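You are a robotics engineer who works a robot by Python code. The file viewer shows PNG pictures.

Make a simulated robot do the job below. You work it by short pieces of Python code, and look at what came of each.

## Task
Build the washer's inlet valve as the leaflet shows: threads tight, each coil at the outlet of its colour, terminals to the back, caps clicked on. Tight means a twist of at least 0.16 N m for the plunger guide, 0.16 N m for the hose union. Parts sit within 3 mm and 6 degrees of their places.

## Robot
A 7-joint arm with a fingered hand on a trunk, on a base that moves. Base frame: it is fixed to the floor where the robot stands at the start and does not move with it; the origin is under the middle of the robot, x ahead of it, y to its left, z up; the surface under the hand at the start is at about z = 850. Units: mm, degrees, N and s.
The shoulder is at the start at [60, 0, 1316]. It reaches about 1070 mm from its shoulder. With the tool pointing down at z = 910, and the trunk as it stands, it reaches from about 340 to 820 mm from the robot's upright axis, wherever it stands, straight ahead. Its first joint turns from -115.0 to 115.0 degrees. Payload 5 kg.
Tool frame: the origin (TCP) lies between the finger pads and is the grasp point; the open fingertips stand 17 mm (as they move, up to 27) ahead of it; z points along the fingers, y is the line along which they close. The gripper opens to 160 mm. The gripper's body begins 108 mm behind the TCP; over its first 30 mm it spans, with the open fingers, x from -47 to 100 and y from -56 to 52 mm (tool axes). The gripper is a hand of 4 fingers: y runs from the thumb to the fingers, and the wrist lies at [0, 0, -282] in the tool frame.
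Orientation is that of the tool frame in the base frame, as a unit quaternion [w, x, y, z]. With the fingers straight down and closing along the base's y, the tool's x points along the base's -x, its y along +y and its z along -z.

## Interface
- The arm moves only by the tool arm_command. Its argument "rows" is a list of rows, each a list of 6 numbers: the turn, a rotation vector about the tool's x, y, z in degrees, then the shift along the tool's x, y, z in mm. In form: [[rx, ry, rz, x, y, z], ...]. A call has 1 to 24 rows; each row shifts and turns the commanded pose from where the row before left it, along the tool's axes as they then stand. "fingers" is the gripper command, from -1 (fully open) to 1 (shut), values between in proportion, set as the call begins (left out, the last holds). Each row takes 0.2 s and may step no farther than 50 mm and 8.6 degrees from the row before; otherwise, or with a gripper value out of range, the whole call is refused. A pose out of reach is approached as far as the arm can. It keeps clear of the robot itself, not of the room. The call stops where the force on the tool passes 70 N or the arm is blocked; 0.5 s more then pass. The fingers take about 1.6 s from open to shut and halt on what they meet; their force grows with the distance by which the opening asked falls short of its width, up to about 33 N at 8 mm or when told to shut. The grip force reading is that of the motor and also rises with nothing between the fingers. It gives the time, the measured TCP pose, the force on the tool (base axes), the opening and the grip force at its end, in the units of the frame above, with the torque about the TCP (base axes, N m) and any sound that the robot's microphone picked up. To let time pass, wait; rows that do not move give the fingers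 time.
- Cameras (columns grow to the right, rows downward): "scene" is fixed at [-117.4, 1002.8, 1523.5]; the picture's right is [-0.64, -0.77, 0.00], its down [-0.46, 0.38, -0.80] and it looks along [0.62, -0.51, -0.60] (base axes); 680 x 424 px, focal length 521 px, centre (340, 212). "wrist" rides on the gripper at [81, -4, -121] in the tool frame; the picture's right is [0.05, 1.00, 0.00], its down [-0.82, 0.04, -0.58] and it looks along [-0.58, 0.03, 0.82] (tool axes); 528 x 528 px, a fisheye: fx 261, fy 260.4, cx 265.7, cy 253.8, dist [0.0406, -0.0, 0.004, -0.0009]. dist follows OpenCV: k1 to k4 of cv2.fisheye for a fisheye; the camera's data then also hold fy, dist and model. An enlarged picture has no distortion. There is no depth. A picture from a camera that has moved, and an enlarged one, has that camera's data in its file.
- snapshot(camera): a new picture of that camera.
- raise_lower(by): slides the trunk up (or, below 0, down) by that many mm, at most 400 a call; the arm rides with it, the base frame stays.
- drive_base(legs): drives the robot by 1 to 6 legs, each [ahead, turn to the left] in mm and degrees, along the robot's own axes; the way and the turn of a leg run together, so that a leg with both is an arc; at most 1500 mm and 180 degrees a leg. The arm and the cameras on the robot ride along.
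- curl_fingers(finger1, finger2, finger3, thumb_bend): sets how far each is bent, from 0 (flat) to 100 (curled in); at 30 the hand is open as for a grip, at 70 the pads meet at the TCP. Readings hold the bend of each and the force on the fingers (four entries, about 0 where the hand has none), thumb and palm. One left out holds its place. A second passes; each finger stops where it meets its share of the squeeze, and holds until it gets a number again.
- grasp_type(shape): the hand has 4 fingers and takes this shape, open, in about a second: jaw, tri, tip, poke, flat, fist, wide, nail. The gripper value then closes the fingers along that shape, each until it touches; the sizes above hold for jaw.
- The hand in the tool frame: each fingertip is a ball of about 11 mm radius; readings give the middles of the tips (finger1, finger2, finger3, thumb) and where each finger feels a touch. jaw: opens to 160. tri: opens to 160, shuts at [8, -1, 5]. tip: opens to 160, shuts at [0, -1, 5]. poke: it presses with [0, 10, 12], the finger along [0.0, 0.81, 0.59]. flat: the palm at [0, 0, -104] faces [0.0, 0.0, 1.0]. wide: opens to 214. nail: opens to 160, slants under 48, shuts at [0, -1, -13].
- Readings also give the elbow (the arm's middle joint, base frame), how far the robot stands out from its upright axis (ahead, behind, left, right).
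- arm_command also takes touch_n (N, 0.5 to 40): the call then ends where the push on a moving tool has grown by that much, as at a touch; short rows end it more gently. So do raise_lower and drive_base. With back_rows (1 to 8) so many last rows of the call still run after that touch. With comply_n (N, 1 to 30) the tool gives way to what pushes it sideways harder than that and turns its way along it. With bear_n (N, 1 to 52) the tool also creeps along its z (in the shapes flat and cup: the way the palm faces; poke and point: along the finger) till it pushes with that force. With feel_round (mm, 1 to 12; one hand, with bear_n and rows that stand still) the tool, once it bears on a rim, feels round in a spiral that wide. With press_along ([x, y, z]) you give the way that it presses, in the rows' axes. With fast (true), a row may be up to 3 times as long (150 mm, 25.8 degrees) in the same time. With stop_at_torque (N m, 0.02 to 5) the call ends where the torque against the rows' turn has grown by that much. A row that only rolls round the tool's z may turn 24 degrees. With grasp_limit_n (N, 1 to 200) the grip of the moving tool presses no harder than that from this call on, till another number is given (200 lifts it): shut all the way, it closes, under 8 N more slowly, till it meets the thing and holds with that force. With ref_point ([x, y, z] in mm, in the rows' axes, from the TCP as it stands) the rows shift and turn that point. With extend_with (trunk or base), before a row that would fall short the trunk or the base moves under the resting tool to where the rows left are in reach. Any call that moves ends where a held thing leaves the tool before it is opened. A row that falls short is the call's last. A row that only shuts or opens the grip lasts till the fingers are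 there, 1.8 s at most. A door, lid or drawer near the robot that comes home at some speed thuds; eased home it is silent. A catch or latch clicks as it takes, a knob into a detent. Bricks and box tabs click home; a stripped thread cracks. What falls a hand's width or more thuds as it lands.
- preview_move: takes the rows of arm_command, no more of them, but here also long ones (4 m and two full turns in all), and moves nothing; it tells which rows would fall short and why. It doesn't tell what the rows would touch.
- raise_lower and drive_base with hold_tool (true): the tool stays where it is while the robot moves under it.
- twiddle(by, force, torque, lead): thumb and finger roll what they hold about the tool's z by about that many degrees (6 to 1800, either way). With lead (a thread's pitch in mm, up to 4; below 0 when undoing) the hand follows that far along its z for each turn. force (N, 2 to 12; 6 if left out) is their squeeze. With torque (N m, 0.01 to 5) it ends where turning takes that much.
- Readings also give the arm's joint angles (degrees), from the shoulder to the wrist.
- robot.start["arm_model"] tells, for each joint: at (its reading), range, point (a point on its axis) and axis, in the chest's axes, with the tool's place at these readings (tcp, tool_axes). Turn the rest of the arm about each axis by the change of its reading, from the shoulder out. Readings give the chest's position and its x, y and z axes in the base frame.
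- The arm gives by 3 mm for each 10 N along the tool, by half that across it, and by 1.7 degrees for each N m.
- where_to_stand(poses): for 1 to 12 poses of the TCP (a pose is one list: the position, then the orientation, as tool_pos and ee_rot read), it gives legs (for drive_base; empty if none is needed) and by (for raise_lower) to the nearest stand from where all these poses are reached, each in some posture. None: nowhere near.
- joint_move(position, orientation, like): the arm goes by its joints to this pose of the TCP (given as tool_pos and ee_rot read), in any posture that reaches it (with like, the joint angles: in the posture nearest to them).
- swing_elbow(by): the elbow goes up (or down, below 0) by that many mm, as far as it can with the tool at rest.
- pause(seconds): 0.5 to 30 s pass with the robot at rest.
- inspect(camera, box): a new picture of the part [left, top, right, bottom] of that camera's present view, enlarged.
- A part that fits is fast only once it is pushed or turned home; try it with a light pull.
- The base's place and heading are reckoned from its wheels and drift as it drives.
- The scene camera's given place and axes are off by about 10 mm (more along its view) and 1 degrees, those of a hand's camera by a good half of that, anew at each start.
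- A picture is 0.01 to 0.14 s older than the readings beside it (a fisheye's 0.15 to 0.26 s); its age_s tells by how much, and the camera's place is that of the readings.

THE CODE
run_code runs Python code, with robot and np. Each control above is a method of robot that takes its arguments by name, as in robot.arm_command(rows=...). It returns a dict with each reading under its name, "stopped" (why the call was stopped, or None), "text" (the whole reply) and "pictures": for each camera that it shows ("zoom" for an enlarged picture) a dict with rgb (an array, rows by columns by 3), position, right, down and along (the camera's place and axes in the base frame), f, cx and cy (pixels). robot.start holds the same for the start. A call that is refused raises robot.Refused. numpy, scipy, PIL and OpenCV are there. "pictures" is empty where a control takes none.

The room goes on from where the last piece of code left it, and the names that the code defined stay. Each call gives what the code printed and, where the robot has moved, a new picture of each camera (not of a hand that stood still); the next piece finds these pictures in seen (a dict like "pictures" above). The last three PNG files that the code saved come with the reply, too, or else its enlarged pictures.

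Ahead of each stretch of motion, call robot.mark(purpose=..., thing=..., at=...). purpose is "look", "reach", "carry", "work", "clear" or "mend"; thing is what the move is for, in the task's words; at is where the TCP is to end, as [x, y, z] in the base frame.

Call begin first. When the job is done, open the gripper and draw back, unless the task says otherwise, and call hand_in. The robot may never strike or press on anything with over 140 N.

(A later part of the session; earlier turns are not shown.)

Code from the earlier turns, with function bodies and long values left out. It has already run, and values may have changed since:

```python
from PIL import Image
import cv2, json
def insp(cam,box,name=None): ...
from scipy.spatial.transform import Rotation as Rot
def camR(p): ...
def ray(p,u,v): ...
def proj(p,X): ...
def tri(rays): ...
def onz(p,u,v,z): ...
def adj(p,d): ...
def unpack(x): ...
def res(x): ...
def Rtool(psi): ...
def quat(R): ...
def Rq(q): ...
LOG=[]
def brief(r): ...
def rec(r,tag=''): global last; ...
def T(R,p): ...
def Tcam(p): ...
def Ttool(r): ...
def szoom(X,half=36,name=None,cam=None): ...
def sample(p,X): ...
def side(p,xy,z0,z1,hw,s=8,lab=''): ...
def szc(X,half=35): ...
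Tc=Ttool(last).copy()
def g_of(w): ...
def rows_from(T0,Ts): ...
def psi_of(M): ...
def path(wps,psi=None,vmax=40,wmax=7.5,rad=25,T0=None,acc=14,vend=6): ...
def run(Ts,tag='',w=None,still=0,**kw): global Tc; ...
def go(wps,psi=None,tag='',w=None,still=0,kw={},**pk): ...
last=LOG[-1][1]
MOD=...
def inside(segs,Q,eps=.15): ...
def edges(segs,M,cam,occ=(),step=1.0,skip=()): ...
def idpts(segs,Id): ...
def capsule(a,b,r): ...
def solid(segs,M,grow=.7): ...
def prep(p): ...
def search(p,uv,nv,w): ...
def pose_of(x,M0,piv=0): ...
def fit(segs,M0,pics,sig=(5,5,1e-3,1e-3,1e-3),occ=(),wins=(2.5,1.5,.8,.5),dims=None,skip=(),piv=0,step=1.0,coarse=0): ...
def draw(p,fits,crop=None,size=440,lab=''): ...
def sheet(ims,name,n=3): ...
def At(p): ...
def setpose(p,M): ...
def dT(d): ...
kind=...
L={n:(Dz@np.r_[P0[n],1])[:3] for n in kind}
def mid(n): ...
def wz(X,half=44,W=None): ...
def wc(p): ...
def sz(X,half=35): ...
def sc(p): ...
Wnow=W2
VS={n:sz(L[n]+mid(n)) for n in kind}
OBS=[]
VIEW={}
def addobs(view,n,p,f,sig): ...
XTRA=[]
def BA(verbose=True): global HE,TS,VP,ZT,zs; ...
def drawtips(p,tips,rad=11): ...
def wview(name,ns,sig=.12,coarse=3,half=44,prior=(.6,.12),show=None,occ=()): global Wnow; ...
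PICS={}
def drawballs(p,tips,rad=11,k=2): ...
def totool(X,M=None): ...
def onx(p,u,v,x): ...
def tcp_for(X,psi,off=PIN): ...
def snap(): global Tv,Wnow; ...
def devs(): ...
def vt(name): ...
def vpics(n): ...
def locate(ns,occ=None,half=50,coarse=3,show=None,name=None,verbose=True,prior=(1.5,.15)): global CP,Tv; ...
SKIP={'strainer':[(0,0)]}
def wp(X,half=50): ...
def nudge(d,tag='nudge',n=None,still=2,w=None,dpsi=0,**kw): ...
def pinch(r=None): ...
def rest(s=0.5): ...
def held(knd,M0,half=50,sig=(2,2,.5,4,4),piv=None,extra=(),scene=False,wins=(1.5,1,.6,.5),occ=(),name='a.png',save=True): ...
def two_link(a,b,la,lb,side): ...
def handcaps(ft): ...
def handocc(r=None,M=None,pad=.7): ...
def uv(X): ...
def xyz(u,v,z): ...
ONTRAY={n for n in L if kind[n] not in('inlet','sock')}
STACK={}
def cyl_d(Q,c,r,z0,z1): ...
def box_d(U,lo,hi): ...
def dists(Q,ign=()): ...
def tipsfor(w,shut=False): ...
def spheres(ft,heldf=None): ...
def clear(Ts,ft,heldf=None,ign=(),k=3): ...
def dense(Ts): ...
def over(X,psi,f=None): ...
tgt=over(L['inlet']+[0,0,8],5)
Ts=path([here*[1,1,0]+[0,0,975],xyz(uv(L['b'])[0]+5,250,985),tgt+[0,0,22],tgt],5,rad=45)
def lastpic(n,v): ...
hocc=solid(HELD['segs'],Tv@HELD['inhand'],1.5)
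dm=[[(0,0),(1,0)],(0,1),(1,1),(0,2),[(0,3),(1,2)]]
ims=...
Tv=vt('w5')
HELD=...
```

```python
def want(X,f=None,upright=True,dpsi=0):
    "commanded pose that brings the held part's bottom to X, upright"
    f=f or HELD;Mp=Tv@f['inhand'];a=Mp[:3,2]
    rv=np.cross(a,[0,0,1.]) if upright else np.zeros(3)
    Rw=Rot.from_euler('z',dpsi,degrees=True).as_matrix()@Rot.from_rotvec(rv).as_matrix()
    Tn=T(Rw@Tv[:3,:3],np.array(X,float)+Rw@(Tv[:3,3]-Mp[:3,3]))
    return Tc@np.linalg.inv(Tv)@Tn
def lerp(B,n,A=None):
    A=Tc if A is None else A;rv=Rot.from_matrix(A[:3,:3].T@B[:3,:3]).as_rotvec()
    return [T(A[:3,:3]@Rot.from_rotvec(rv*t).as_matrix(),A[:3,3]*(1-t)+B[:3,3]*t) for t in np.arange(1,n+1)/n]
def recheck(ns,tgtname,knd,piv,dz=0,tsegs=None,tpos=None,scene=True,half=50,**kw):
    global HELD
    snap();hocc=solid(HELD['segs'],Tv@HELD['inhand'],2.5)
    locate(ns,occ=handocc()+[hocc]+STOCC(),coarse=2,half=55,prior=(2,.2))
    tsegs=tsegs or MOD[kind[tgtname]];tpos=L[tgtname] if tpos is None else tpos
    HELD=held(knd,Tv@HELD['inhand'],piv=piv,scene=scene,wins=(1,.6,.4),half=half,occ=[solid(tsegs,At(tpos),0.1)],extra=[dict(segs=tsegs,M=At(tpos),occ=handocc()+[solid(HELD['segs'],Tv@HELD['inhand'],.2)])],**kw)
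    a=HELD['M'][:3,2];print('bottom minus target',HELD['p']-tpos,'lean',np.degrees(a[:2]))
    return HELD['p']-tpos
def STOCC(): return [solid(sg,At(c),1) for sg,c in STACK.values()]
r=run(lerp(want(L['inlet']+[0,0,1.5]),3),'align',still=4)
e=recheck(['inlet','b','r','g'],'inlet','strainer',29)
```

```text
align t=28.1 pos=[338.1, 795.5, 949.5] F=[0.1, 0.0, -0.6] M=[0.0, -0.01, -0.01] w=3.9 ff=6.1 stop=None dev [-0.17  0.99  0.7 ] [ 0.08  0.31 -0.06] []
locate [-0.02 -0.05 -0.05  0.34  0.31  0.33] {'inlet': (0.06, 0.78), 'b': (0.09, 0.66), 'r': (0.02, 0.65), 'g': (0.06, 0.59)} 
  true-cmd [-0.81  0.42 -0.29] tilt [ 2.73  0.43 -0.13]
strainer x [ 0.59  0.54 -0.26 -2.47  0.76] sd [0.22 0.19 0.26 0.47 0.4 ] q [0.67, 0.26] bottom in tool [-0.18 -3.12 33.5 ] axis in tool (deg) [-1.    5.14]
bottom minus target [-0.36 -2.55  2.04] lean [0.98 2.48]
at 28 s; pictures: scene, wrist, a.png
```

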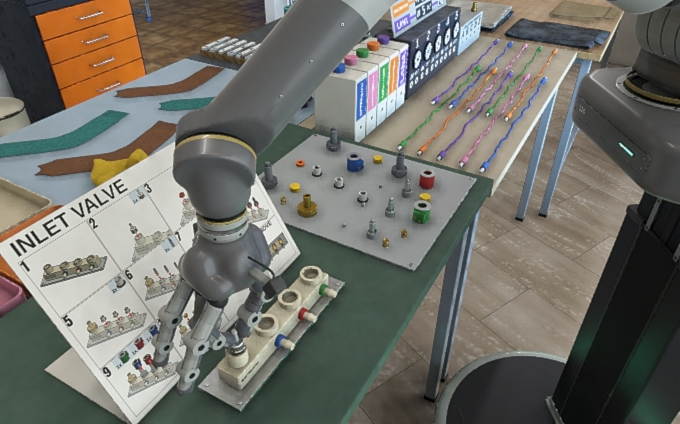

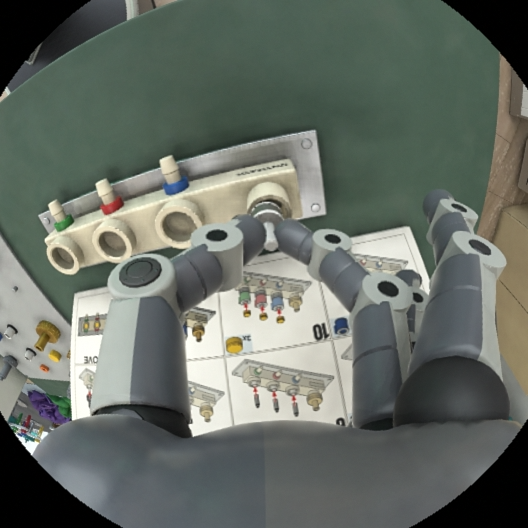

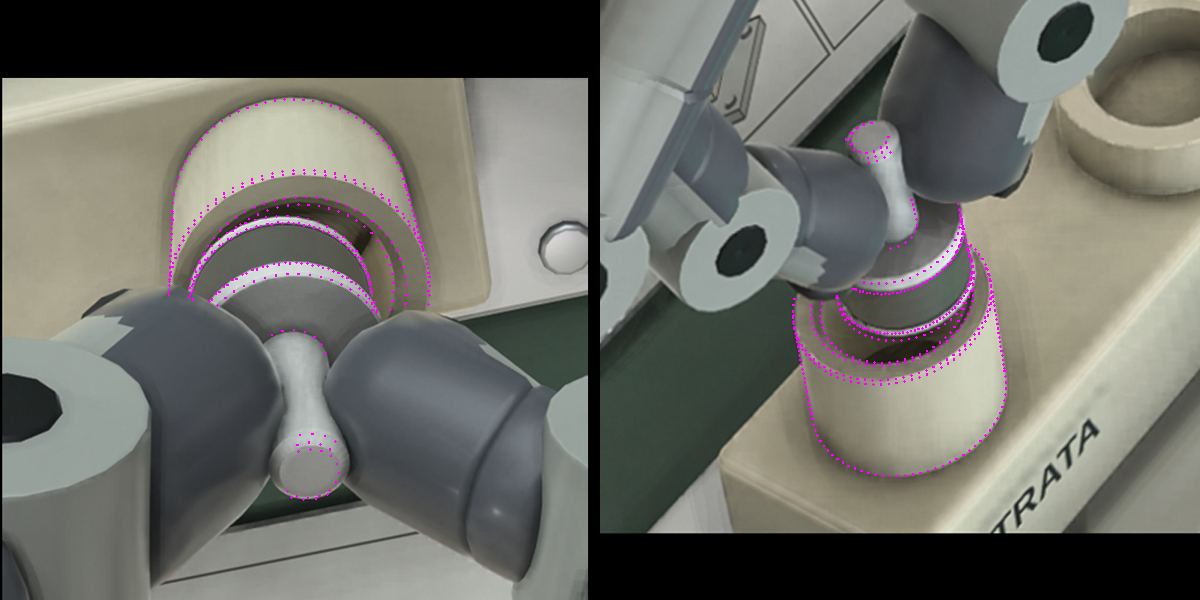

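```python
print(last['fingertips'],last.get('touch'))
best=[]
for ax in(0,-2,-4):
  for dz in (0,1):
    M0=pose_of(np.array([0,0,dz,ax,0]),HELD['M'],29)
    f=fit(MOD['strainer'],M0,list(HELD['pics']),sig=(2,2,2,6,6),occ=handocc(),piv=29,wins=(1.2,.8,.5,.4));print(ax,dz,f['q'],f['p']-L['inlet'],np.degrees(f['M'][:2,2]));best.append((sum(f['q']),f))
f=max(best,key=lambda b:b[0])[1];sheet([draw(p,f,crop=1.4,size=640) for p in HELD['pics']],'a.png')
```

```text
[[30.2, 96.0, 4.3], [0.3, 11.5, 7.3], [-30.8, 95.6, 4.4], [-0.1, -14.2, 3.0]] [None, [-0.9, 4.4, 6.4], None, [-1.0, -3.9, 5.3]]
0 0 [0.6, 0.51] [-0.91 -2.77  3.6 ] [0.3  3.03]
0 1 [0.67, 0.54] [-0.92 -2.78  3.65] [0.11 3.1 ]
-2 0 [0.69, 0.51] [-0.9  -2.8   3.56] [0.27 3.06]
-2 1 [0.66, 0.54] [-0.93 -2.77  3.66] [0.14 3.13]
-4 0 [0.64, 0.49] [-0.89 -2.85  3.54] [0.34 3.24]
-4 1 [0.65, 0.51] [-0.93 -2.84  3.58] [0.41 3.28]
at 28 s; pictures: a.png
```

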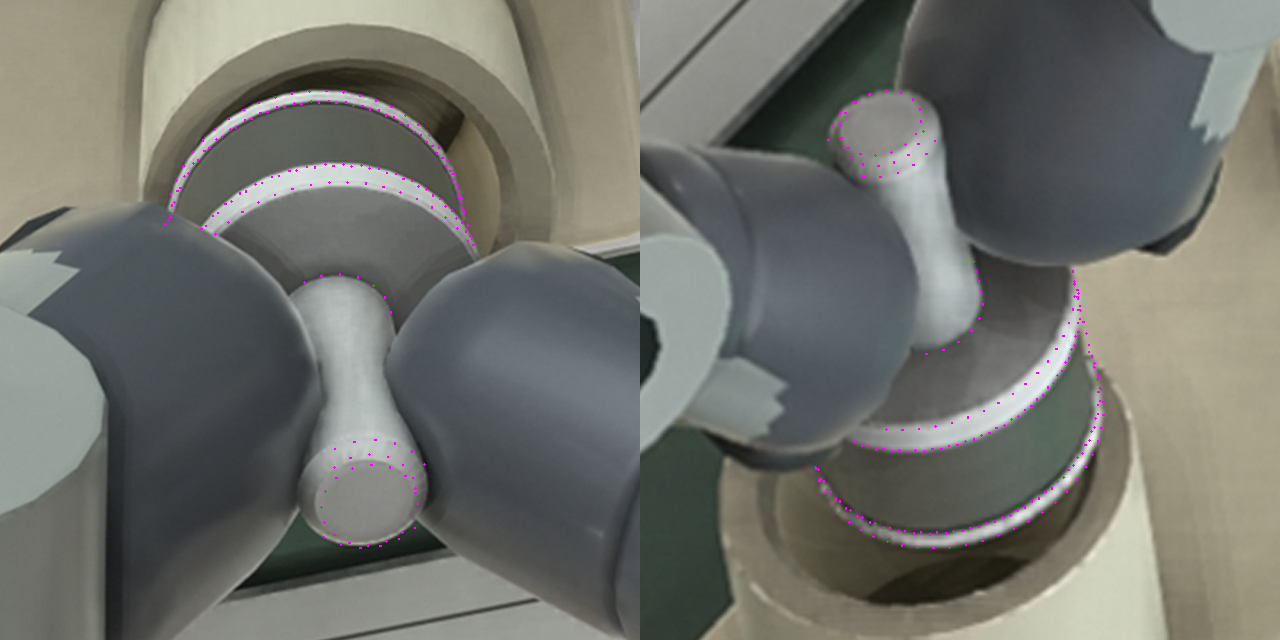

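```python
for tag,r in LOG[-6:]: print(tag,r['time'],r['fingertips'],r['bend'],r['finger forces'],r['gripper_width'])
HELD.update(f);HELD['inhand']=np.linalg.inv(Tv)@f['M']
```

```text
rest 18.9 [[30.5, 121.9, -12.7], [0.2, 20.4, 5.8], [-29.6, 121.9, -13.5], [-0.5, -22.1, 4.3]] [2.0, 65.0, 2.0, 65.0] [0.1, 0.0, 0.1, 0.1, 0.0, 0.1] 18.6
rest 19.4 [[30.5, 121.9, -12.7], [0.2, 20.4, 5.8], [-29.6, 121.9, -13.5], [-0.5, -22.1, 4.3]] [2.0, 65.0, 2.0, 65.0] [0.0, 0.0, 0.0, 0.0, 0.0, 0.0] 18.6
nudge 19.8 [[30.5, 121.9, -12.7], [0.2, 20.4, 5.8], [-29.6, 121.9, -13.5], [-0.5, -22.1, 4.3]] [2.0, 65.0, 2.0, 65.0] [0.1, 0.1, 0.0, 0.0, 0.1, 0.1] 18.6
close 21.6 [[30.0, 104.3, 0.8], [0.4, 11.8, 5.4], [-30.5, 104.2, 0.7], [-0.1, -15.5, 4.4]] [19.0, 69.0, 19.0, 69.0] [0.0, 6.1, 0.0, 0.1, 6.1, 0.0] 3.6
carry 26.6 [[29.8, 100.1, 3.6], [0.4, 11.8, 5.4], [-30.0, 100.2, 3.3], [-0.1, -15.5, 4.4]] [22.0, 69.0, 22.0, 69.0] [0.0, 5.6, 0.0, 0.0, 5.6, 0.1] 3.5
align 28.1 [[30.2, 96.0, 4.3], [0.3, 11.5, 7.3], [-30.8, 95.6, 4.4], [-0.1, -14.2, 3.0]] [26.0, 69.0, 26.0, 68.0] [0.0, 5.8, 0.0, 0.0, 5.9, 0.0] 3.9
at 28 s; pictures: none, as the robot has not moved
```

```python
A=want(L['inlet']+[0,-0.3,1.5],upright=False);B=A.copy();B[2,3]-=16.5
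r=run(lerp(A,2)+lerp(B,5,A),'insert',still=3,touch_n=3)
print(r['fingertips'])
snap();locate(['b','r','g','inlet'],occ=handocc()+[solid(HELD['segs'],Tv@HELD['inhand'],2.5)],coarse=2,half=55,prior=(2,.2))
HELD=held('strainer',Tv@HELD['inhand'],piv=29,scene=True,sig=(2,2,2,4,4),occ=[solid(MOD['inlet'],At(L['inlet']),0.1)]);print(HELD['p']-L['inlet'],np.degrees(HELD['M'][:2,2]))
```

```text
insert t=30.4 pos=[339.8, 797.4, 930.8] F=[0.3, 0.1, 1.3] M=[0.02, -0.02, 0.01] w=4.5 ff=6.2 stop=stopped in row 9: the force on the tool changed by as much as was asked; the commanded pose now lies on the row's line, as far along as the tool got dev [0. 0. 0.] [0. 0. 0.] []
[[30.3, 94.3, 4.6], [0.1, 12.5, 5.8], [-30.1, 93.6, 4.5], [0.0, -15.2, 4.5]]
locate [-0.13 -0.05 -0.07 -0.97  0.12  0.83] {'b': (0.11, 0.69), 'r': (0.01, 0.73), 'g': (0.06, 0.56), 'inlet': (0.06, 0.7)} 
  true-cmd [-1.11 -1.29  0.61] tilt [ 2.87  0.46 -0.08]
strainer x [ 0.35 -0.34 -0.83  1.99  1.78] sd [0.23 0.1  0.31 0.43 0.65] q [0.5, 0.6] bottom in tool [ 0.89 -2.55 32.77] axis in tool (deg) [-1.78  3.71]
[ -0.26  -0.85 -14.29] [1.92 0.97]
at 30 s; pictures: scene, wrist, a.png
```

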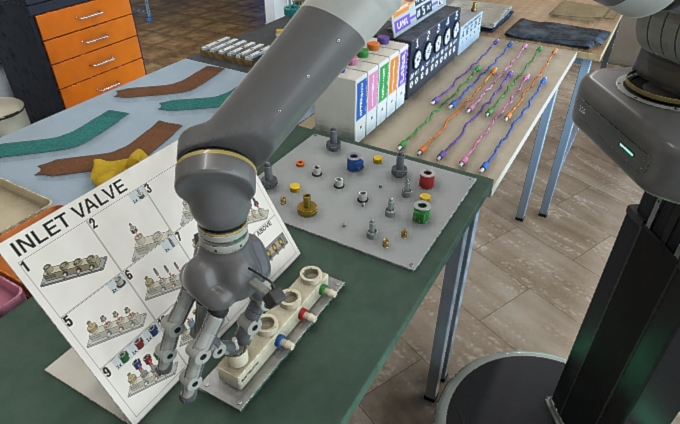

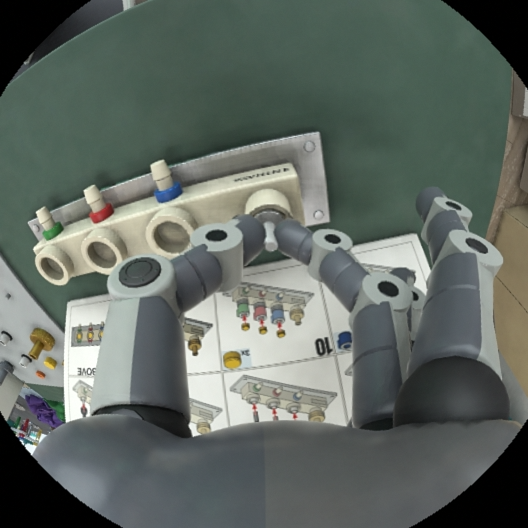

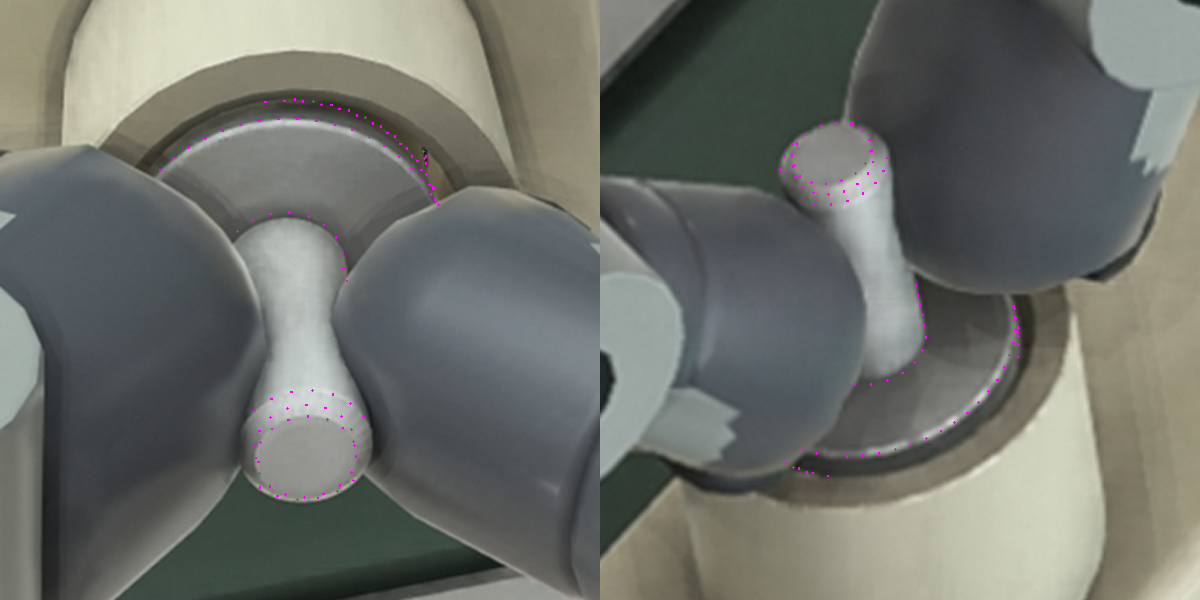

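```python
robot.mark(purpose='clear',thing='strainer',at=(Tc[:3,3]+[0,0,50]).tolist())
r=run([],'open',w=24,still=1)
robot.mark(purpose='reach',thing='orange ring',at=(L['ring']+[0,0,4]).tolist())
here=Tc[:3,3];tgt=L['ring']+[0,0,100]
Ts=path([here+[0,0,55],xyz(uv(L['b'])[0]+10,230,995),tgt],-25,rad=45)
print(len(Ts),clear(dense(Ts)[2:],r['fingertips'],ign=('table',),k=5))
r=run(Ts,'to ring')
q=sc(sz(L['inlet']));best=[]
for dz in(-25,-23.5,-22,-20,-18):
    f=fit(MOD['strainer'],At(L['inlet']+[0,0,dz]),[q],sig=(.3,.3,2,1,1),occ=[solid(MOD['inlet'],At(L['inlet']),0.1)],wins=(1,.6));best.append((f['q'][0],f));print(dz,f['p']-L['inlet'],f['q'])
f=max(best,key=lambda b:b[0])[1];sheet([draw(q,f,crop=2.5,size=600)],'a.png')
```

```text
open t=31.7 pos=[339.7, 797.4, 930.4] F=[0.7, -0.3, 0.6] M=[-0.03, -0.03, -0.02] w=26.7 ff=0.0 stop=None dev [-0.1  0.  -0.4] [0. 0. 0.] []
22 [(18.6, 'inlet'), (38.3, 'b'), (40.2, 'leaflet'), (41.7, 'body'), (46.6, 'g1')]
to ring t=36.5 pos=[770.5, 361.6, 956.2] F=[-0.6, 0.7, 0.2] M=[-0.02, -0.02, 0.03] w=26.6 ff=0.0 stop=None dev [-1.21  0.35  0.78] [0.07 0.34 0.29] []
-25 [ -0.06  -0.2  -23.78] [0.58]
-23.5 [ -0.11  -0.22 -23.68] [0.58]
-22 [ -0.09  -0.12 -23.27] [0.47]
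-20 [ -0.08  -0.14 -20.31] [0.34]
-18 [ -0.04  -0.1  -17.66] [0.36]
at 37 s; pictures: scene, wrist, a.png
```

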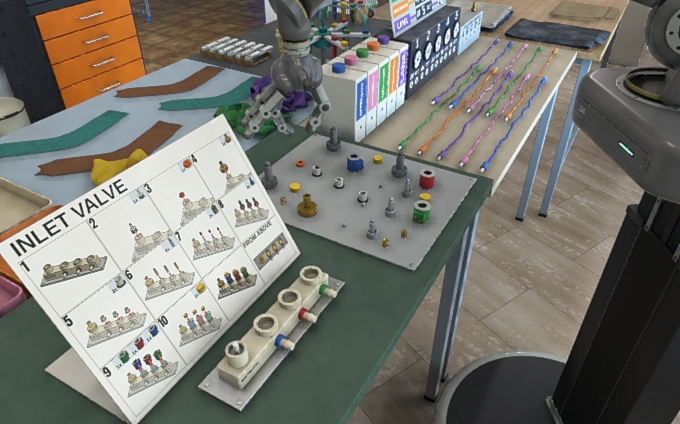

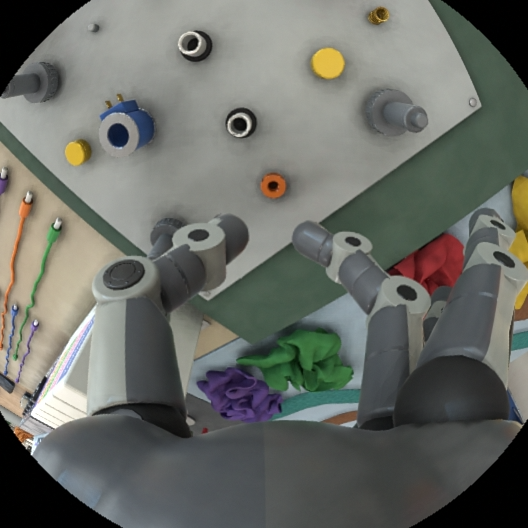

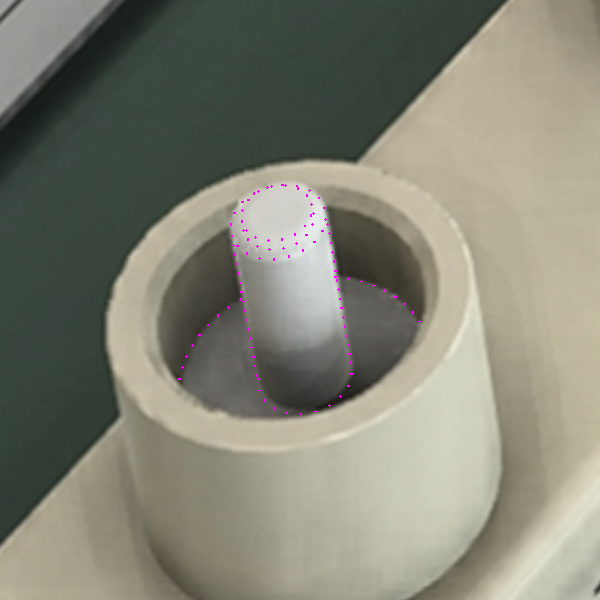

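```python
STACK['strainer']=(MOD['strainer'],L['inlet']+[0,0,-23.7])
r=rec(robot.grasp_type(shape='nail'));print(r['fingertips'],r['bend'])
Ts=path([L['ring']+[0,0,45]],vmax=8,acc=4,vend=4)
print(len(Ts),clear(dense(Ts),r['fingertips'],ign=('table',),k=3))
r=run(Ts,'down',w=33,still=5);print(r['fingertips'],r['bend'])
locate(['ring','dia1','dia2','cap1','g1','blue','cap3','g2'],name='w6',coarse=4,prior=(2.5,.25))
BA()
Image.fromarray(insp('wrist',[170,130,370,330])['rgb']).resize((1056,1056),Image.LANCZOS).save('a.png')
Image.fromarray(sz(Tc[:3,3]+[0,20,10],40)['rgb']).resize((1360,848),Image.LANCZOS).save('b.png')
```

```text
[[30.3, 124.2, -14.2], [-0.3, 88.6, 6.9], [-29.7, 124.0, -14.2], [-0.1, -87.8, 6.0]] [2.0, 31.0, 2.0, 32.0]
9 [(20.5, 'blue'), (27.3, 'g2'), (29.4, 'g1')]
down t=40.3 pos=[772.3, 360.8, 901.3] F=[0.0, 0.2, -0.2] M=[0.0, 0.04, 0.01] w=35.3 ff=0.1 stop=None dev [ 0.59 -0.45  0.88] [0.14 0.09 0.29] []
[[30.5, 124.9, -15.3], [0.3, 27.3, -12.3], [-30.1, 125.5, -15.1], [0.1, -31.9, -12.7]] [2.0, 67.0, 2.0, 50.0]
locate [ 0.1  -0.09  0.03 -2.26 -3.02 -0.5 ] {'ring': (0.4, 0.77), 'dia1': (0.04, 0.76), 'cap1': (0.05, 0.69), 'g1': (0.33, 0.59), 'blue': (0.29, 0.3), 'g2': (0.35, 0.27)} 
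  true-cmd [ 0.31 -3.29 -0.35] tilt [0.15 0.19 0.08]
HE [-0.32 -0.43 -0.6  -0.41  0.34 -1.67] [0.13 0.13 0.14 0.4  0.4  0.4 ] 
scene [-0.43 -0.35 -1.03 -1.15  4.06 -5.75] 
z [855.57 912.82 900.75] [0.83 1.03 0.99]
w2 [ 0.12  0.03  0.03  1.37  0.43 -0.9 ] rms 0.09
w0 [-0.08 -0.17 -0.17 -1.05  2.5  -0.23] rms 0.34
w3 [-0.05 -0.04 -0.05 -0.28  2.04  0.19] rms 0.17
w4 [ 0.02  0.03 -0.04  1.04  0.11  0.55] rms 0.14
w5 [-0.12 -0.03  0.05 -0.78 -0.45  0.91] rms 0.05
w6 [-0.03  0.04  0.01 -0.94 -1.37 -0.37] rms 0.1
S rms 0.3
at 40 s; pictures: scene, wrist, a.png, b.png
```

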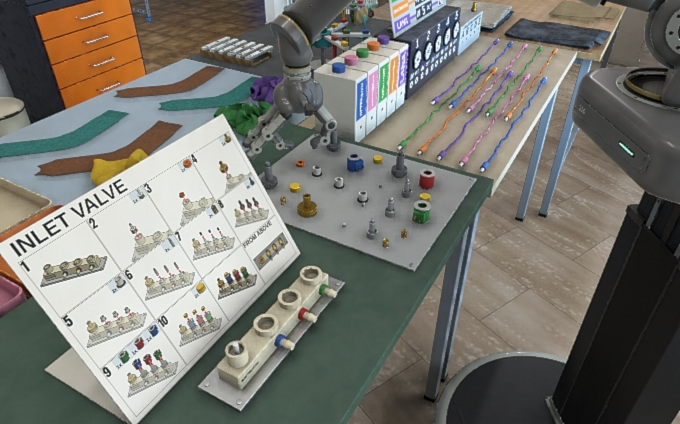

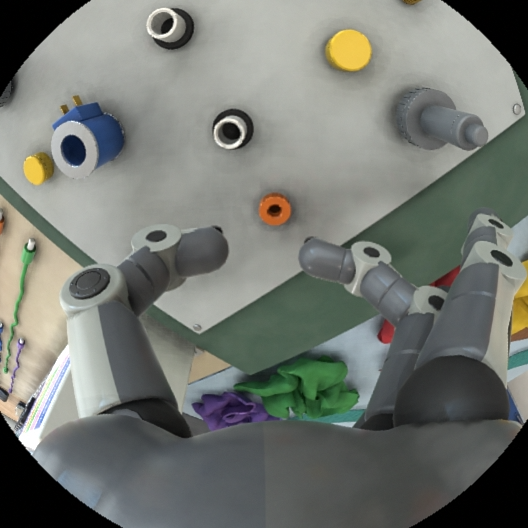

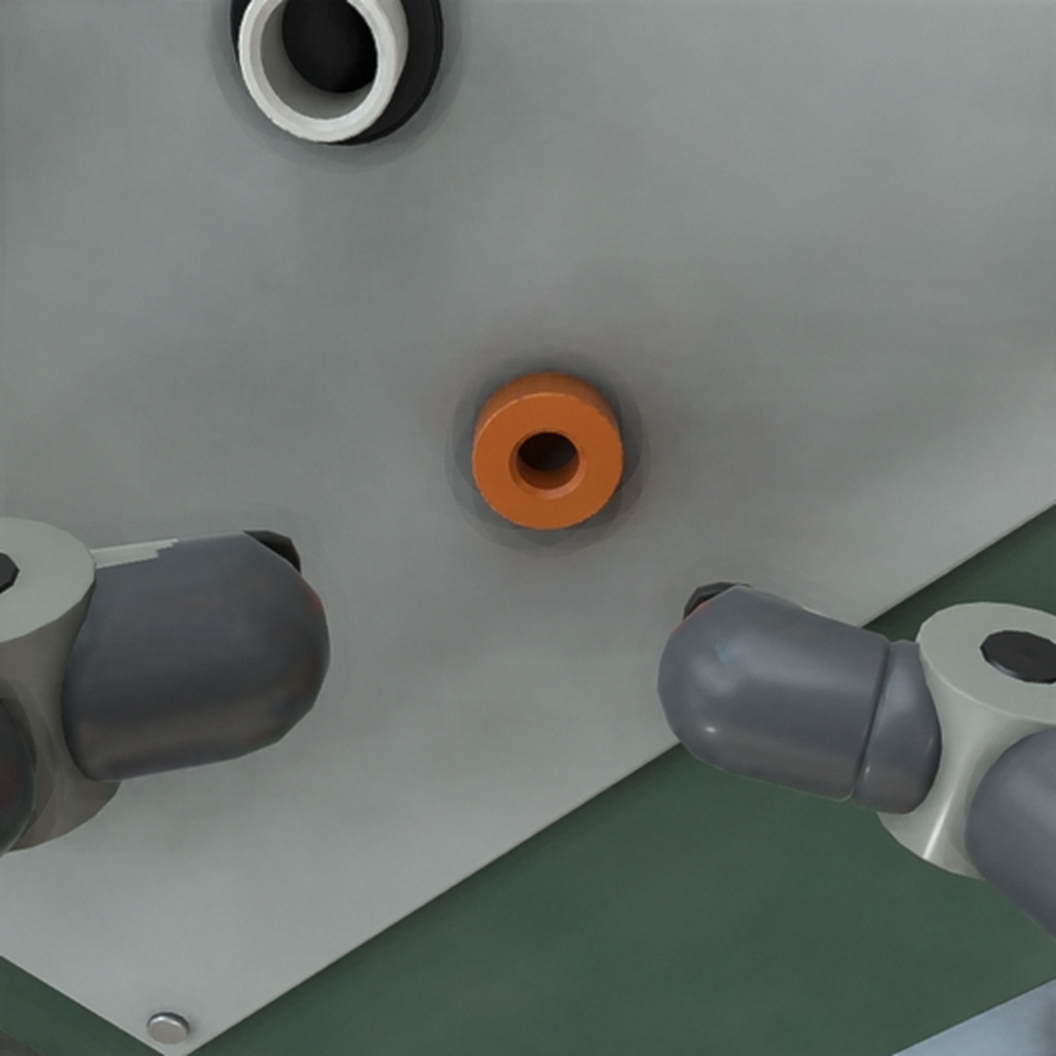

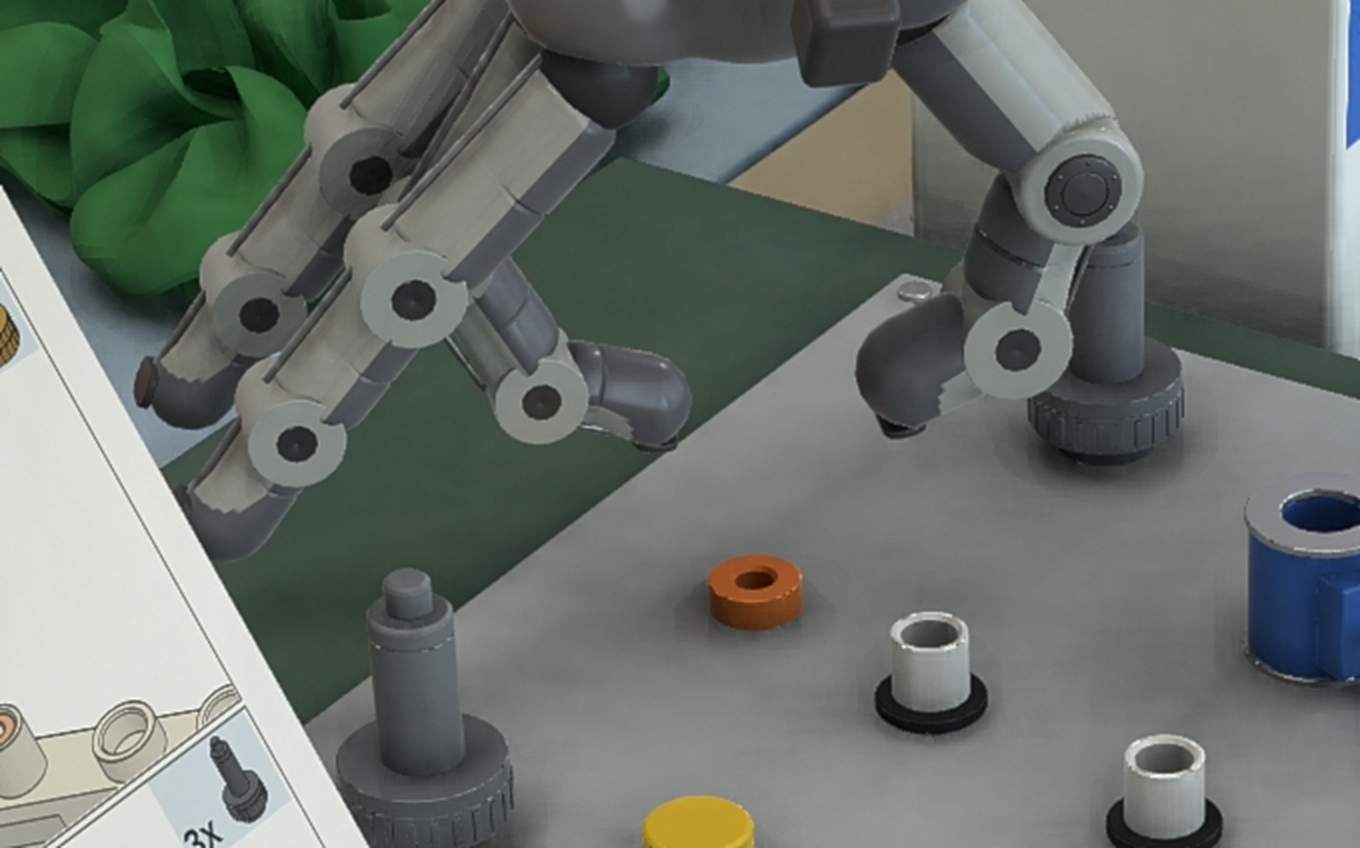

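```python
Tv=vt('w6');CP=VP['w6'];Wc=setpose(Wnow,CP)
def onx(p,u,v,x):
    o,d=ray(p,u,v);o=totool(o,Tv);d=d@Tv[:3,:3];return o+d*(x-o[0])/d[0]
for q,x in[((371,252),12.5),((432,303),12.5),((156,236),14.5),((88,283),15)]: print(onx(Wc,*q,x))
_hc=handcaps
def handcaps(ft):
    ft=np.array(ft,float);C=_hc(ft)
    if ft[1][2]<-5 and ft[1][1]<40:
        for i,k,dD,Pp,B,rr in[(1,5,[23.5,-3],[69,-57],[41,-102],0),(3,15,[-23,-3.5],[-75,-56],[-45,-100],1.5)]:
            t=ft[i][1:];Dp=t+dD;w=lambda q,dx=0:np.array([dx,q[0],q[1]],float)
            C[k:k+5]=[(w(t),w(Dp),11.3+rr*.3),(w(Dp,-5),w(Dp,5),13.5+rr),(w(Dp),w(Pp),11.5+rr),(w(Pp,-5),w(Pp,5),14.5+rr),(w(Pp),w(B),13+rr)]
    return C
f=fit(MOD['ring'],At(L['ring']),[wp(L['ring']+[0,0,3],44),sc(sz(L['ring']))],sig=(1,1,.1,1e-3,1e-3),dims=[(0,0),(0,1),(0,3)],wins=(1,.6,.4));print(f['x'],f['segs'],f['q'])
MOD['ring']=[tuple(map(float,s)) for s in f['segs']];L['ring'][:2]=f['p'][:2]
def aim(X,off):
    "commanded pose that puts the tool point off at the true place X"
    M=Tc.copy();M[:3,3]+=np.array(X)-(Tv[:3,:3]@np.array(off,float)+Tv[:3,3]);return M
B=aim(L['ring']+[0,0,4],[0,-1.8,0]);A=B.copy();A[2,3]+=14
Ts=lerp(A,3)+lerp(B,2,A);print(clear(Ts,last['fingertips'],ign=('table','ring')))
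r=run(Ts,'down',still=4)
locate(['ring','dia1','dia2','cap1','g1','blue'],coarse=2)
print('ring in tool',totool(L['ring'],Tv),pinch(),last['fingertips'])
Image.fromarray(np.hstack([cv2.resize(wp(L['ring'],70)['rgb'],(700,700)),cv2.resize(sz(L['ring']+[0,0,8])['rgb'][:,128:552],(700,700))])).save('a.png')
```

```text
[ 12.5   48.46 -20.9 ]
[ 12.5   66.12 -56.3 ]
[ 14.5  -57.49 -19.29]
[ 15.   -74.78 -56.48]
[-0.18  0.08 -0.01 -0.   -0.   -0.06 -0.17  0.27] [[np.float64(10.739652890466024), np.float64(4.529052823269841), 0, np.float64(7.2657742523835385)]] [0.8, 0.55]
[(18.1, 'g1'), (26.9, 'dia1'), (32.4, 'blue')]
down t=42.2 pos=[771.9, 366.0, 859.3] F=[-0.6, 0.8, -0.2] M=[0.03, 0.01, 0.02] w=33.9 ff=0.0 stop=None dev [ 0.43 -0.23 -0.53] [0.14 0.09 0.29] []
locate [-0.08 -0.   -0.1  -0.07 -0.96 -1.19] {'ring': (0.03, 0.77), 'dia1': (0.07, 0.8), 'cap1': (0.07, 0.69), 'blue': (0.37, 0.53)} 
  true-cmd [-0.43 -1.47 -1.06] tilt [-0.13  0.38  0.15]
ring in tool [-2.05 -1.48  3.21] [  0.05  -1.2  -13.2 ] [[30.5, 124.9, -15.3], [0.3, 27.3, -12.3], [-30.1, 125.5, -15.1], [-0.2, -29.7, -14.1]]
at 42 s; pictures: scene, wrist, a.png
```

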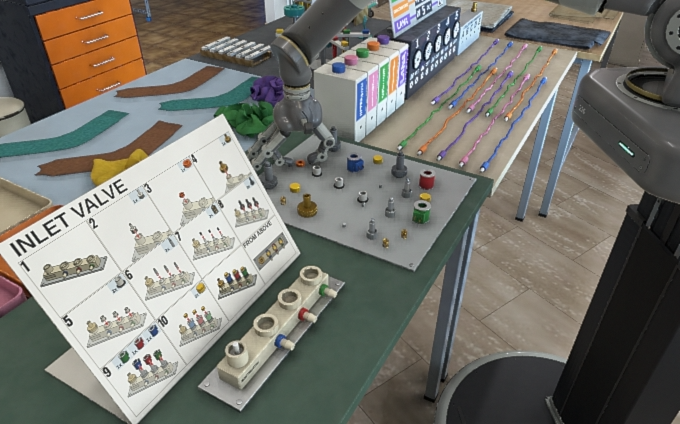

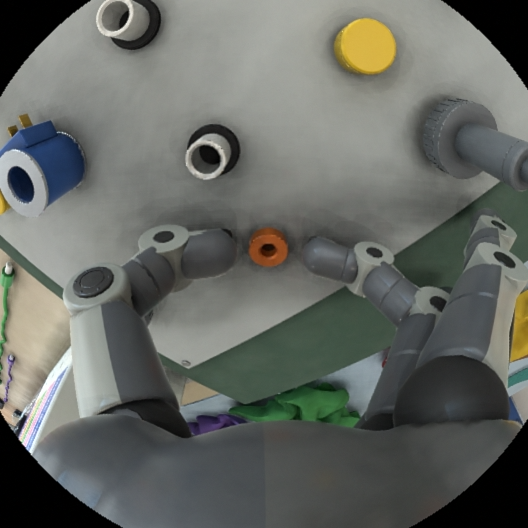

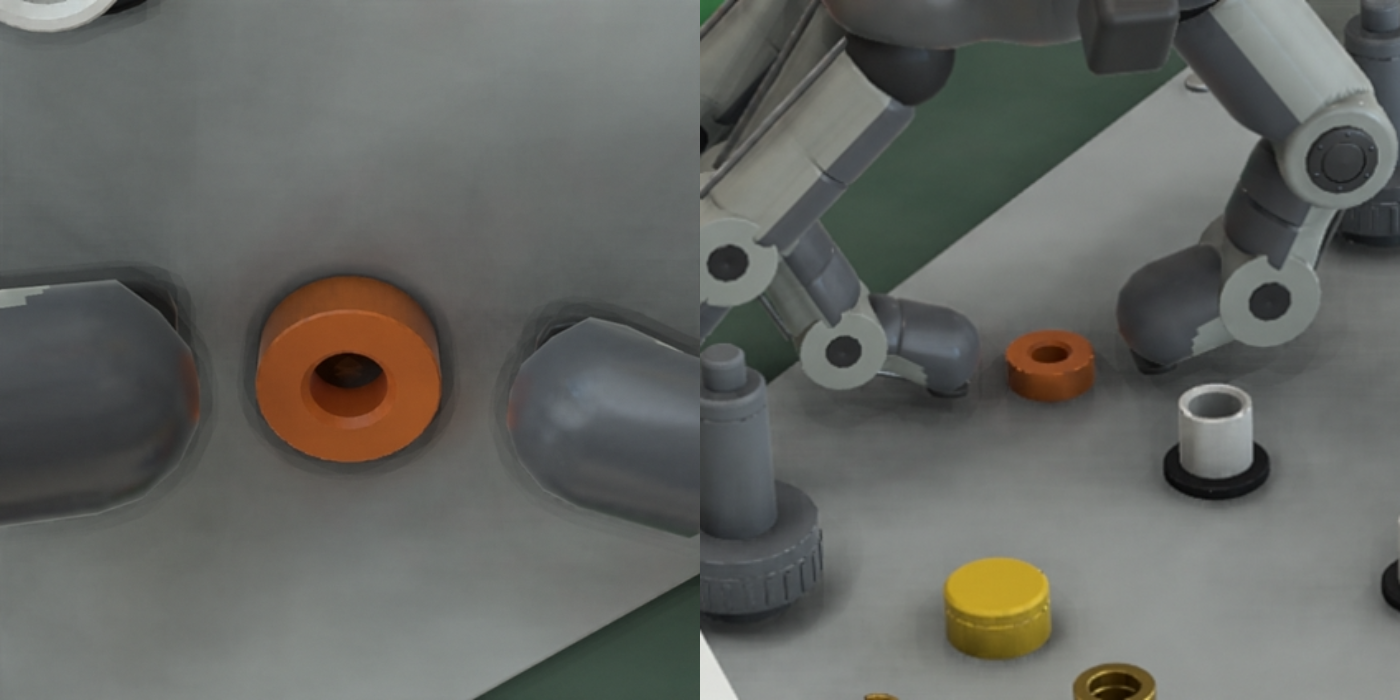

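```python
B=aim(L['ring']+[0,0,1.5],[0,-1.3,0])
r=run(lerp(B,1),'centre')
r=run([],'bear',still=4,bear_n=3);print(r['fingertips'],r['finger forces'],r.get('mean force'))
r=run([],'shut',w=0,still=5,bear_n=3,grasp_limit_n=5);print(r['text'])
```

```text
centre t=42.7 pos=[771.7, 364.5, 858.3] F=[0.2, 1.0, 1.0] M=[0.0, -0.03, -0.02] w=33.9 ff=0.1 stop=None dev [-1.53 -0.7   0.18] [0.05 0.22 0.29] []
bear t=43.7 pos=[772.4, 363.4, 856.0] F=[0.2, 0.3, 2.9] M=[-0.03, 0.02, -0.01] w=33.7 ff=0.1 stop=None dev [-0.83 -1.8  -2.12] [0.05 0.22 0.29] []
[[30.5, 124.9, -15.3], [0.3, 27.3, -12.3], [-30.1, 125.5, -15.1], [-0.2, -29.7, -14.1]] [0.0, 0.7, 0.1, 0.0, 1.7, 0.0] [-0.18, 0.05, 0.82]
shut t=45.2 pos=[772.6, 363.7, 855.6] F=[0.6, 1.0, 2.5] M=[0.12, 0.0, -0.04] w=16.8 ff=5.6 stop=None dev [-0.63 -1.5  -2.52] [0.14 0.09 0.29] []
time: 45.2
tool_pos: [772.6, 363.7, 855.6]
ee_rot: [-0.001, 0.214, 0.977, 0.001]
ft_force: [0.6, 1.0, 2.5]
mean force: [-0.21, -0.68, 2.86]
moment: [0.12, 0.0, -0.04]
gripper_width: 16.8
finger_force: 5.6
shape: nail
bend: [6.0, 72.0, 8.0, 55.0]
finger forces: [1.7, 3.2, 0.1, 0.0, 4.0, 0.1]
fingertips: [[29.9, 119.8, -9.9], [0.3, 15.7, -11.5], [-30.4, 116.5, -9.8], [-0.6, -22.5, -14.0]]
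touch: [[31.9, 118.1, -1.1], [0.4, 7.9, -9.9], -, [-2.3, -13.5, -8.6]]
joint angles: [36.8, 74.9, -4.2, 58.9, -8.4, 54.2, -65.7]
elbow: [472.5, 282.7, 1381.0]
joints allow a turn about the tool's z of: [270.0, -120.0]
trunk travel left (down, up): [-925.0, 65.0]
robot x, y, heading: [72.1, 110.9, 55.7]
stands out: [737.0, 302.0, 345.0, 502.0]
chest position: [75.1, 111.5, 1315.9]
chest axes: [[0.5601, 0.8284, 0.0001], [-0.8284, 0.5601, 0.0], [0.0, 0.0, 1.0]]
at 45 s; pictures: scene, wrist
```

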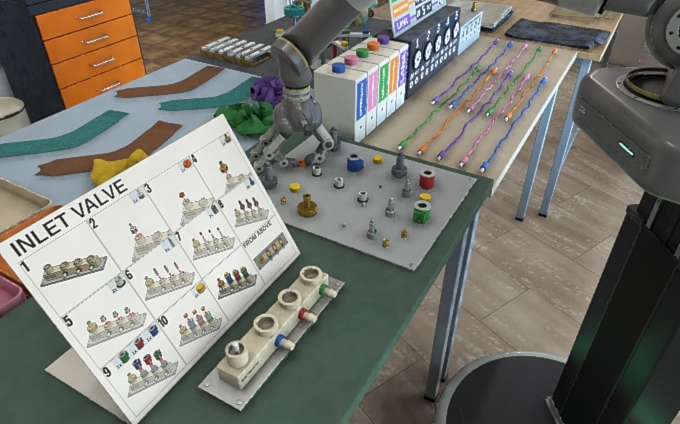

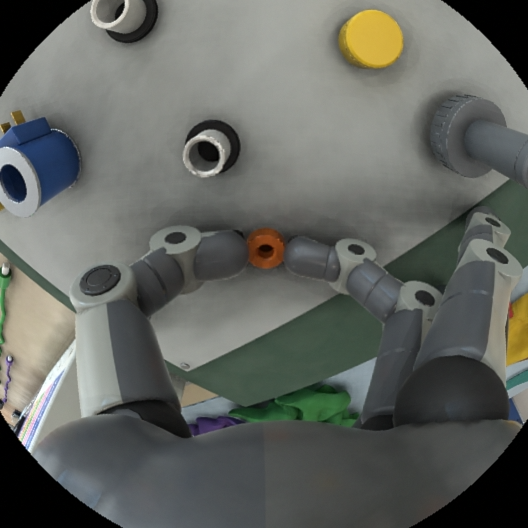

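```python
Tc[2,3]=last['tool_pos'][2]-0.6
ONTRAY.discard('ring')
locate(['dia1','dia2','cap1','g1','blue'],coarse=2)
HELD=held('ring',At(L['ring']),piv=4,scene=True,sig=(2,2,1,5,5),name='b.png')
robot.mark(purpose='carry',thing='orange ring',at=(L['inlet']+[0,0,1]).tolist())
r=nudge([0,0,32],'lift',n=4,still=2);print(r['fingertips'],r['finger forces'],r.get('touch'))
locate(['dia1','dia2','cap1','g1','blue'],coarse=3)
HELD=held('ring',Tv@HELD['inhand'],piv=4,scene=True,sig=(2,2,2,8,8))
```

```text
locate [-0.04 -0.    0.01  0.13 -1.79 -0.64] {'dia1': (0.01, 0.78), 'cap1': (0.02, 0.79)} 
  true-cmd [ 0.07 -1.98 -1.18] tilt [-0.07  0.36  0.2 ]
ring x [-0.83 -1.89  0.24  0.76 -0.41] sd [0.15 0.12 0.18 0.84 0.7 ] q [0.79, 0.61] bottom in tool [ 0.64 -3.06 -1.97] axis in tool (deg) [ 0.35 -1.08]
lift t=46.6 pos=[773.3, 364.6, 884.9] F=[-0.7, 0.4, -0.2] M=[-0.03, -0.03, 0.05] w=13.2 ff=4.6 stop=None dev [ 0.07 -0.6  -2.1 ] [0.14 0.09 0.29] []
[[30.1, 100.6, 1.9], [0.3, 15.7, -11.5], [-30.5, 100.6, 0.8], [0.1, -22.2, -14.1]] [0.0, 3.4, 0.0, 0.1, 3.7, 0.1] [None, [-0.6, 8.1, -5.1], None, [-2.1, -13.1, -2.7]]
locate [-0.13 -0.   -0.16  0.43 -1.7   0.69] {'dia1': (0.09, 0.73), 'cap1': (0.03, 0.74), 'g1': (0.1, 0.61), 'blue': (0.41, 0.48)} 
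  true-cmd [ 0.31 -2.44 -3.45] tilt [-0.18  0.25  0.19]
ring x [-1.95  0.02  0.41  8.4   0.45] sd [0.23 0.14 0.35 1.4  0.98] q [0.51, 0.14] bottom in tool [ 2.7  -3.34 -2.42] axis in tool (deg) [-3.57 -8.47]
at 47 s; pictures: scene, wrist, b.png, a.png
```

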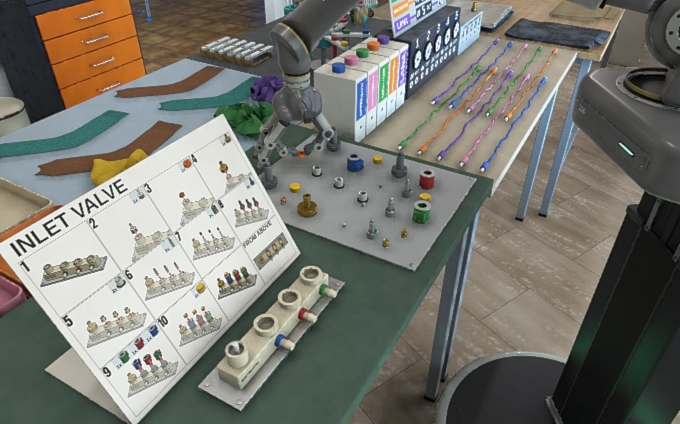

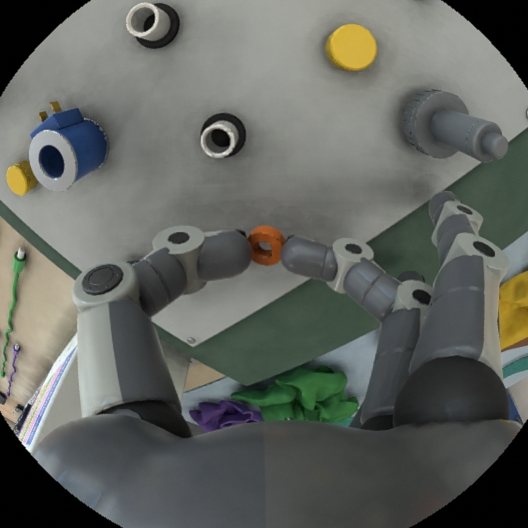

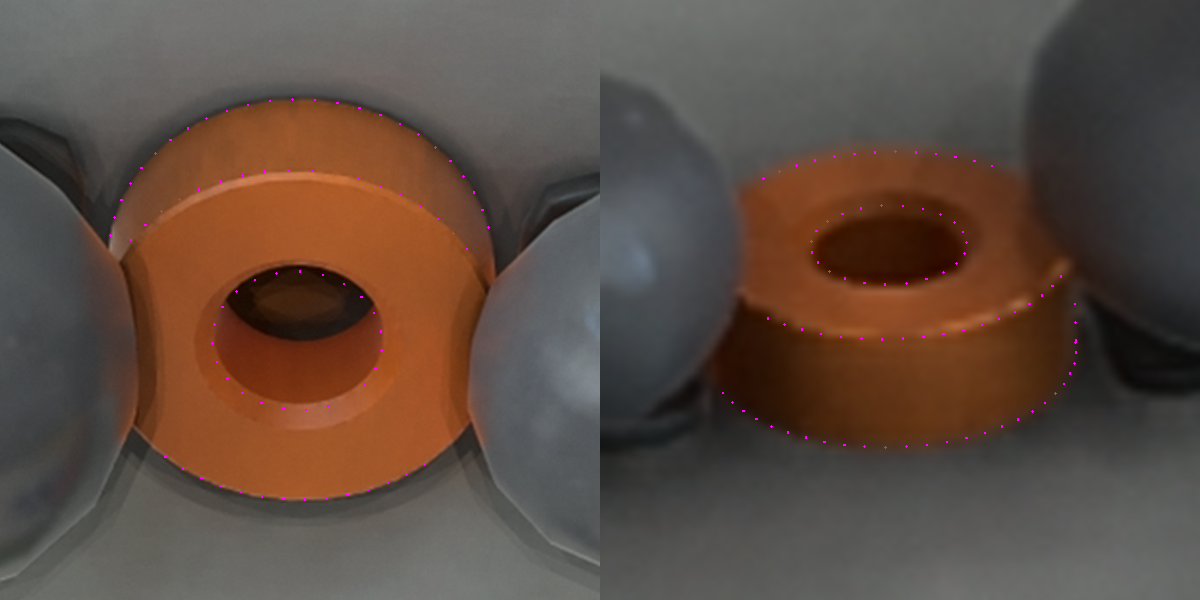

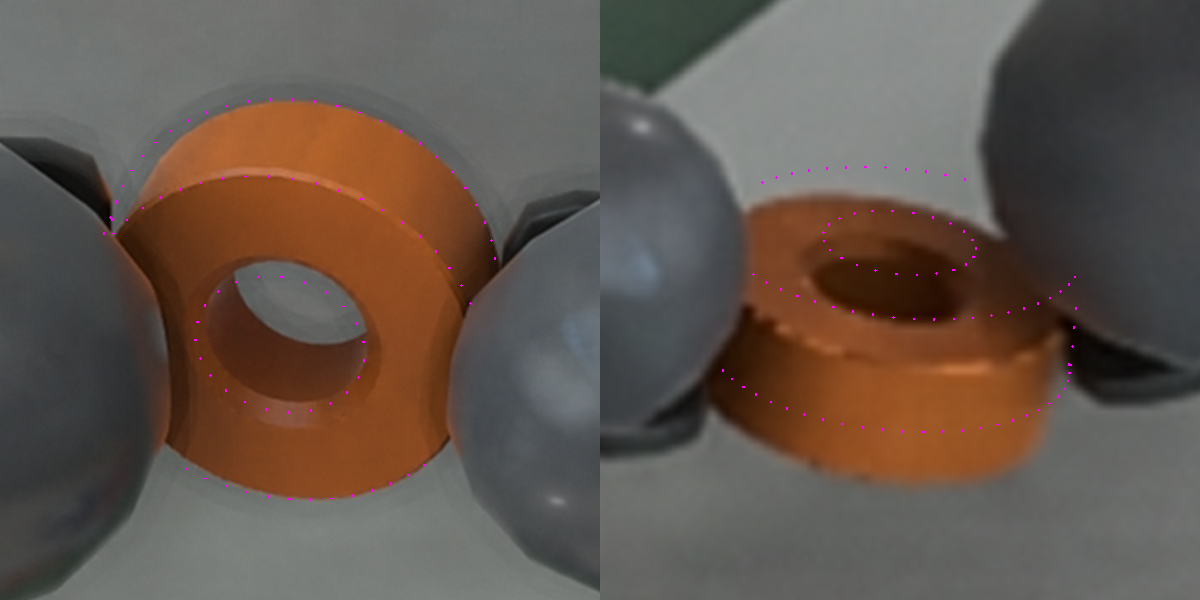

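```python
def multi(knd,M0,pics,piv,starts,sig=(3,3,3,15,15),occ=()):
    out=[]
    for s in starts:
        f=fit(MOD[knd],pose_of(np.array(s,float),M0,piv),pics,sig=sig,occ=handocc()+list(occ),piv=piv,wins=(1.5,1,.6,.4),skip=SKIP.get(knd,()));out.append((sum(f['q']),f))
    f=max(out,key=lambda b:b[0])[1];f['inhand']=np.linalg.inv(Tv)@f['M'];f['pics']=pics
    print(knd,f['q'],'bottom in tool',totool(f['p'],Tv),'axis in tool',np.degrees(f['M'][:3,2]@Tv[:3,:3])[:2],'lean',np.degrees(f['M'][:2,2]));return f
MOD['ring']=[(10.74,4.53,0,6.3),(10.74,5.5,6.3,7.25)];SKIP['ring']=[(0,0),(1,1)]
locate(['dia1','dia2','cap1','g1','blue'],coarse=2)
M0=Tv@HELD['inhand'];pics=[wp(M0[:3,3],50),sc(sz(M0[:3,3]))];print([p['age_s'] for p in pics])
f=multi('ring',M0,pics,4,[[0,0,0,0,0],[2,-1,-2.5,0,0],[2,-1,-2.5,5,0],[1,0,-1.5,5,-3]])
sheet([draw(p,f,crop=1.8,size=600) for p in pics],'a.png')
```

```text
locate [-0.13 -0.   -0.16  0.43 -1.7   0.69] {'dia1': (0.09, 0.76), 'cap1': (0.03, 0.78), 'g1': (0.09, 0.62), 'blue': (0.4, 0.5)} 
  true-cmd [ 0.3  -2.45 -3.45] tilt [-0.18  0.25  0.19]
[0.229, 0.094]
ring [0.64, 0.49] bottom in tool [ 0.06 -2.59  1.18] axis in tool [ -1.62 -12.7 ] lean [ -3.62 -12.03]
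at 47 s; pictures: a.png
```

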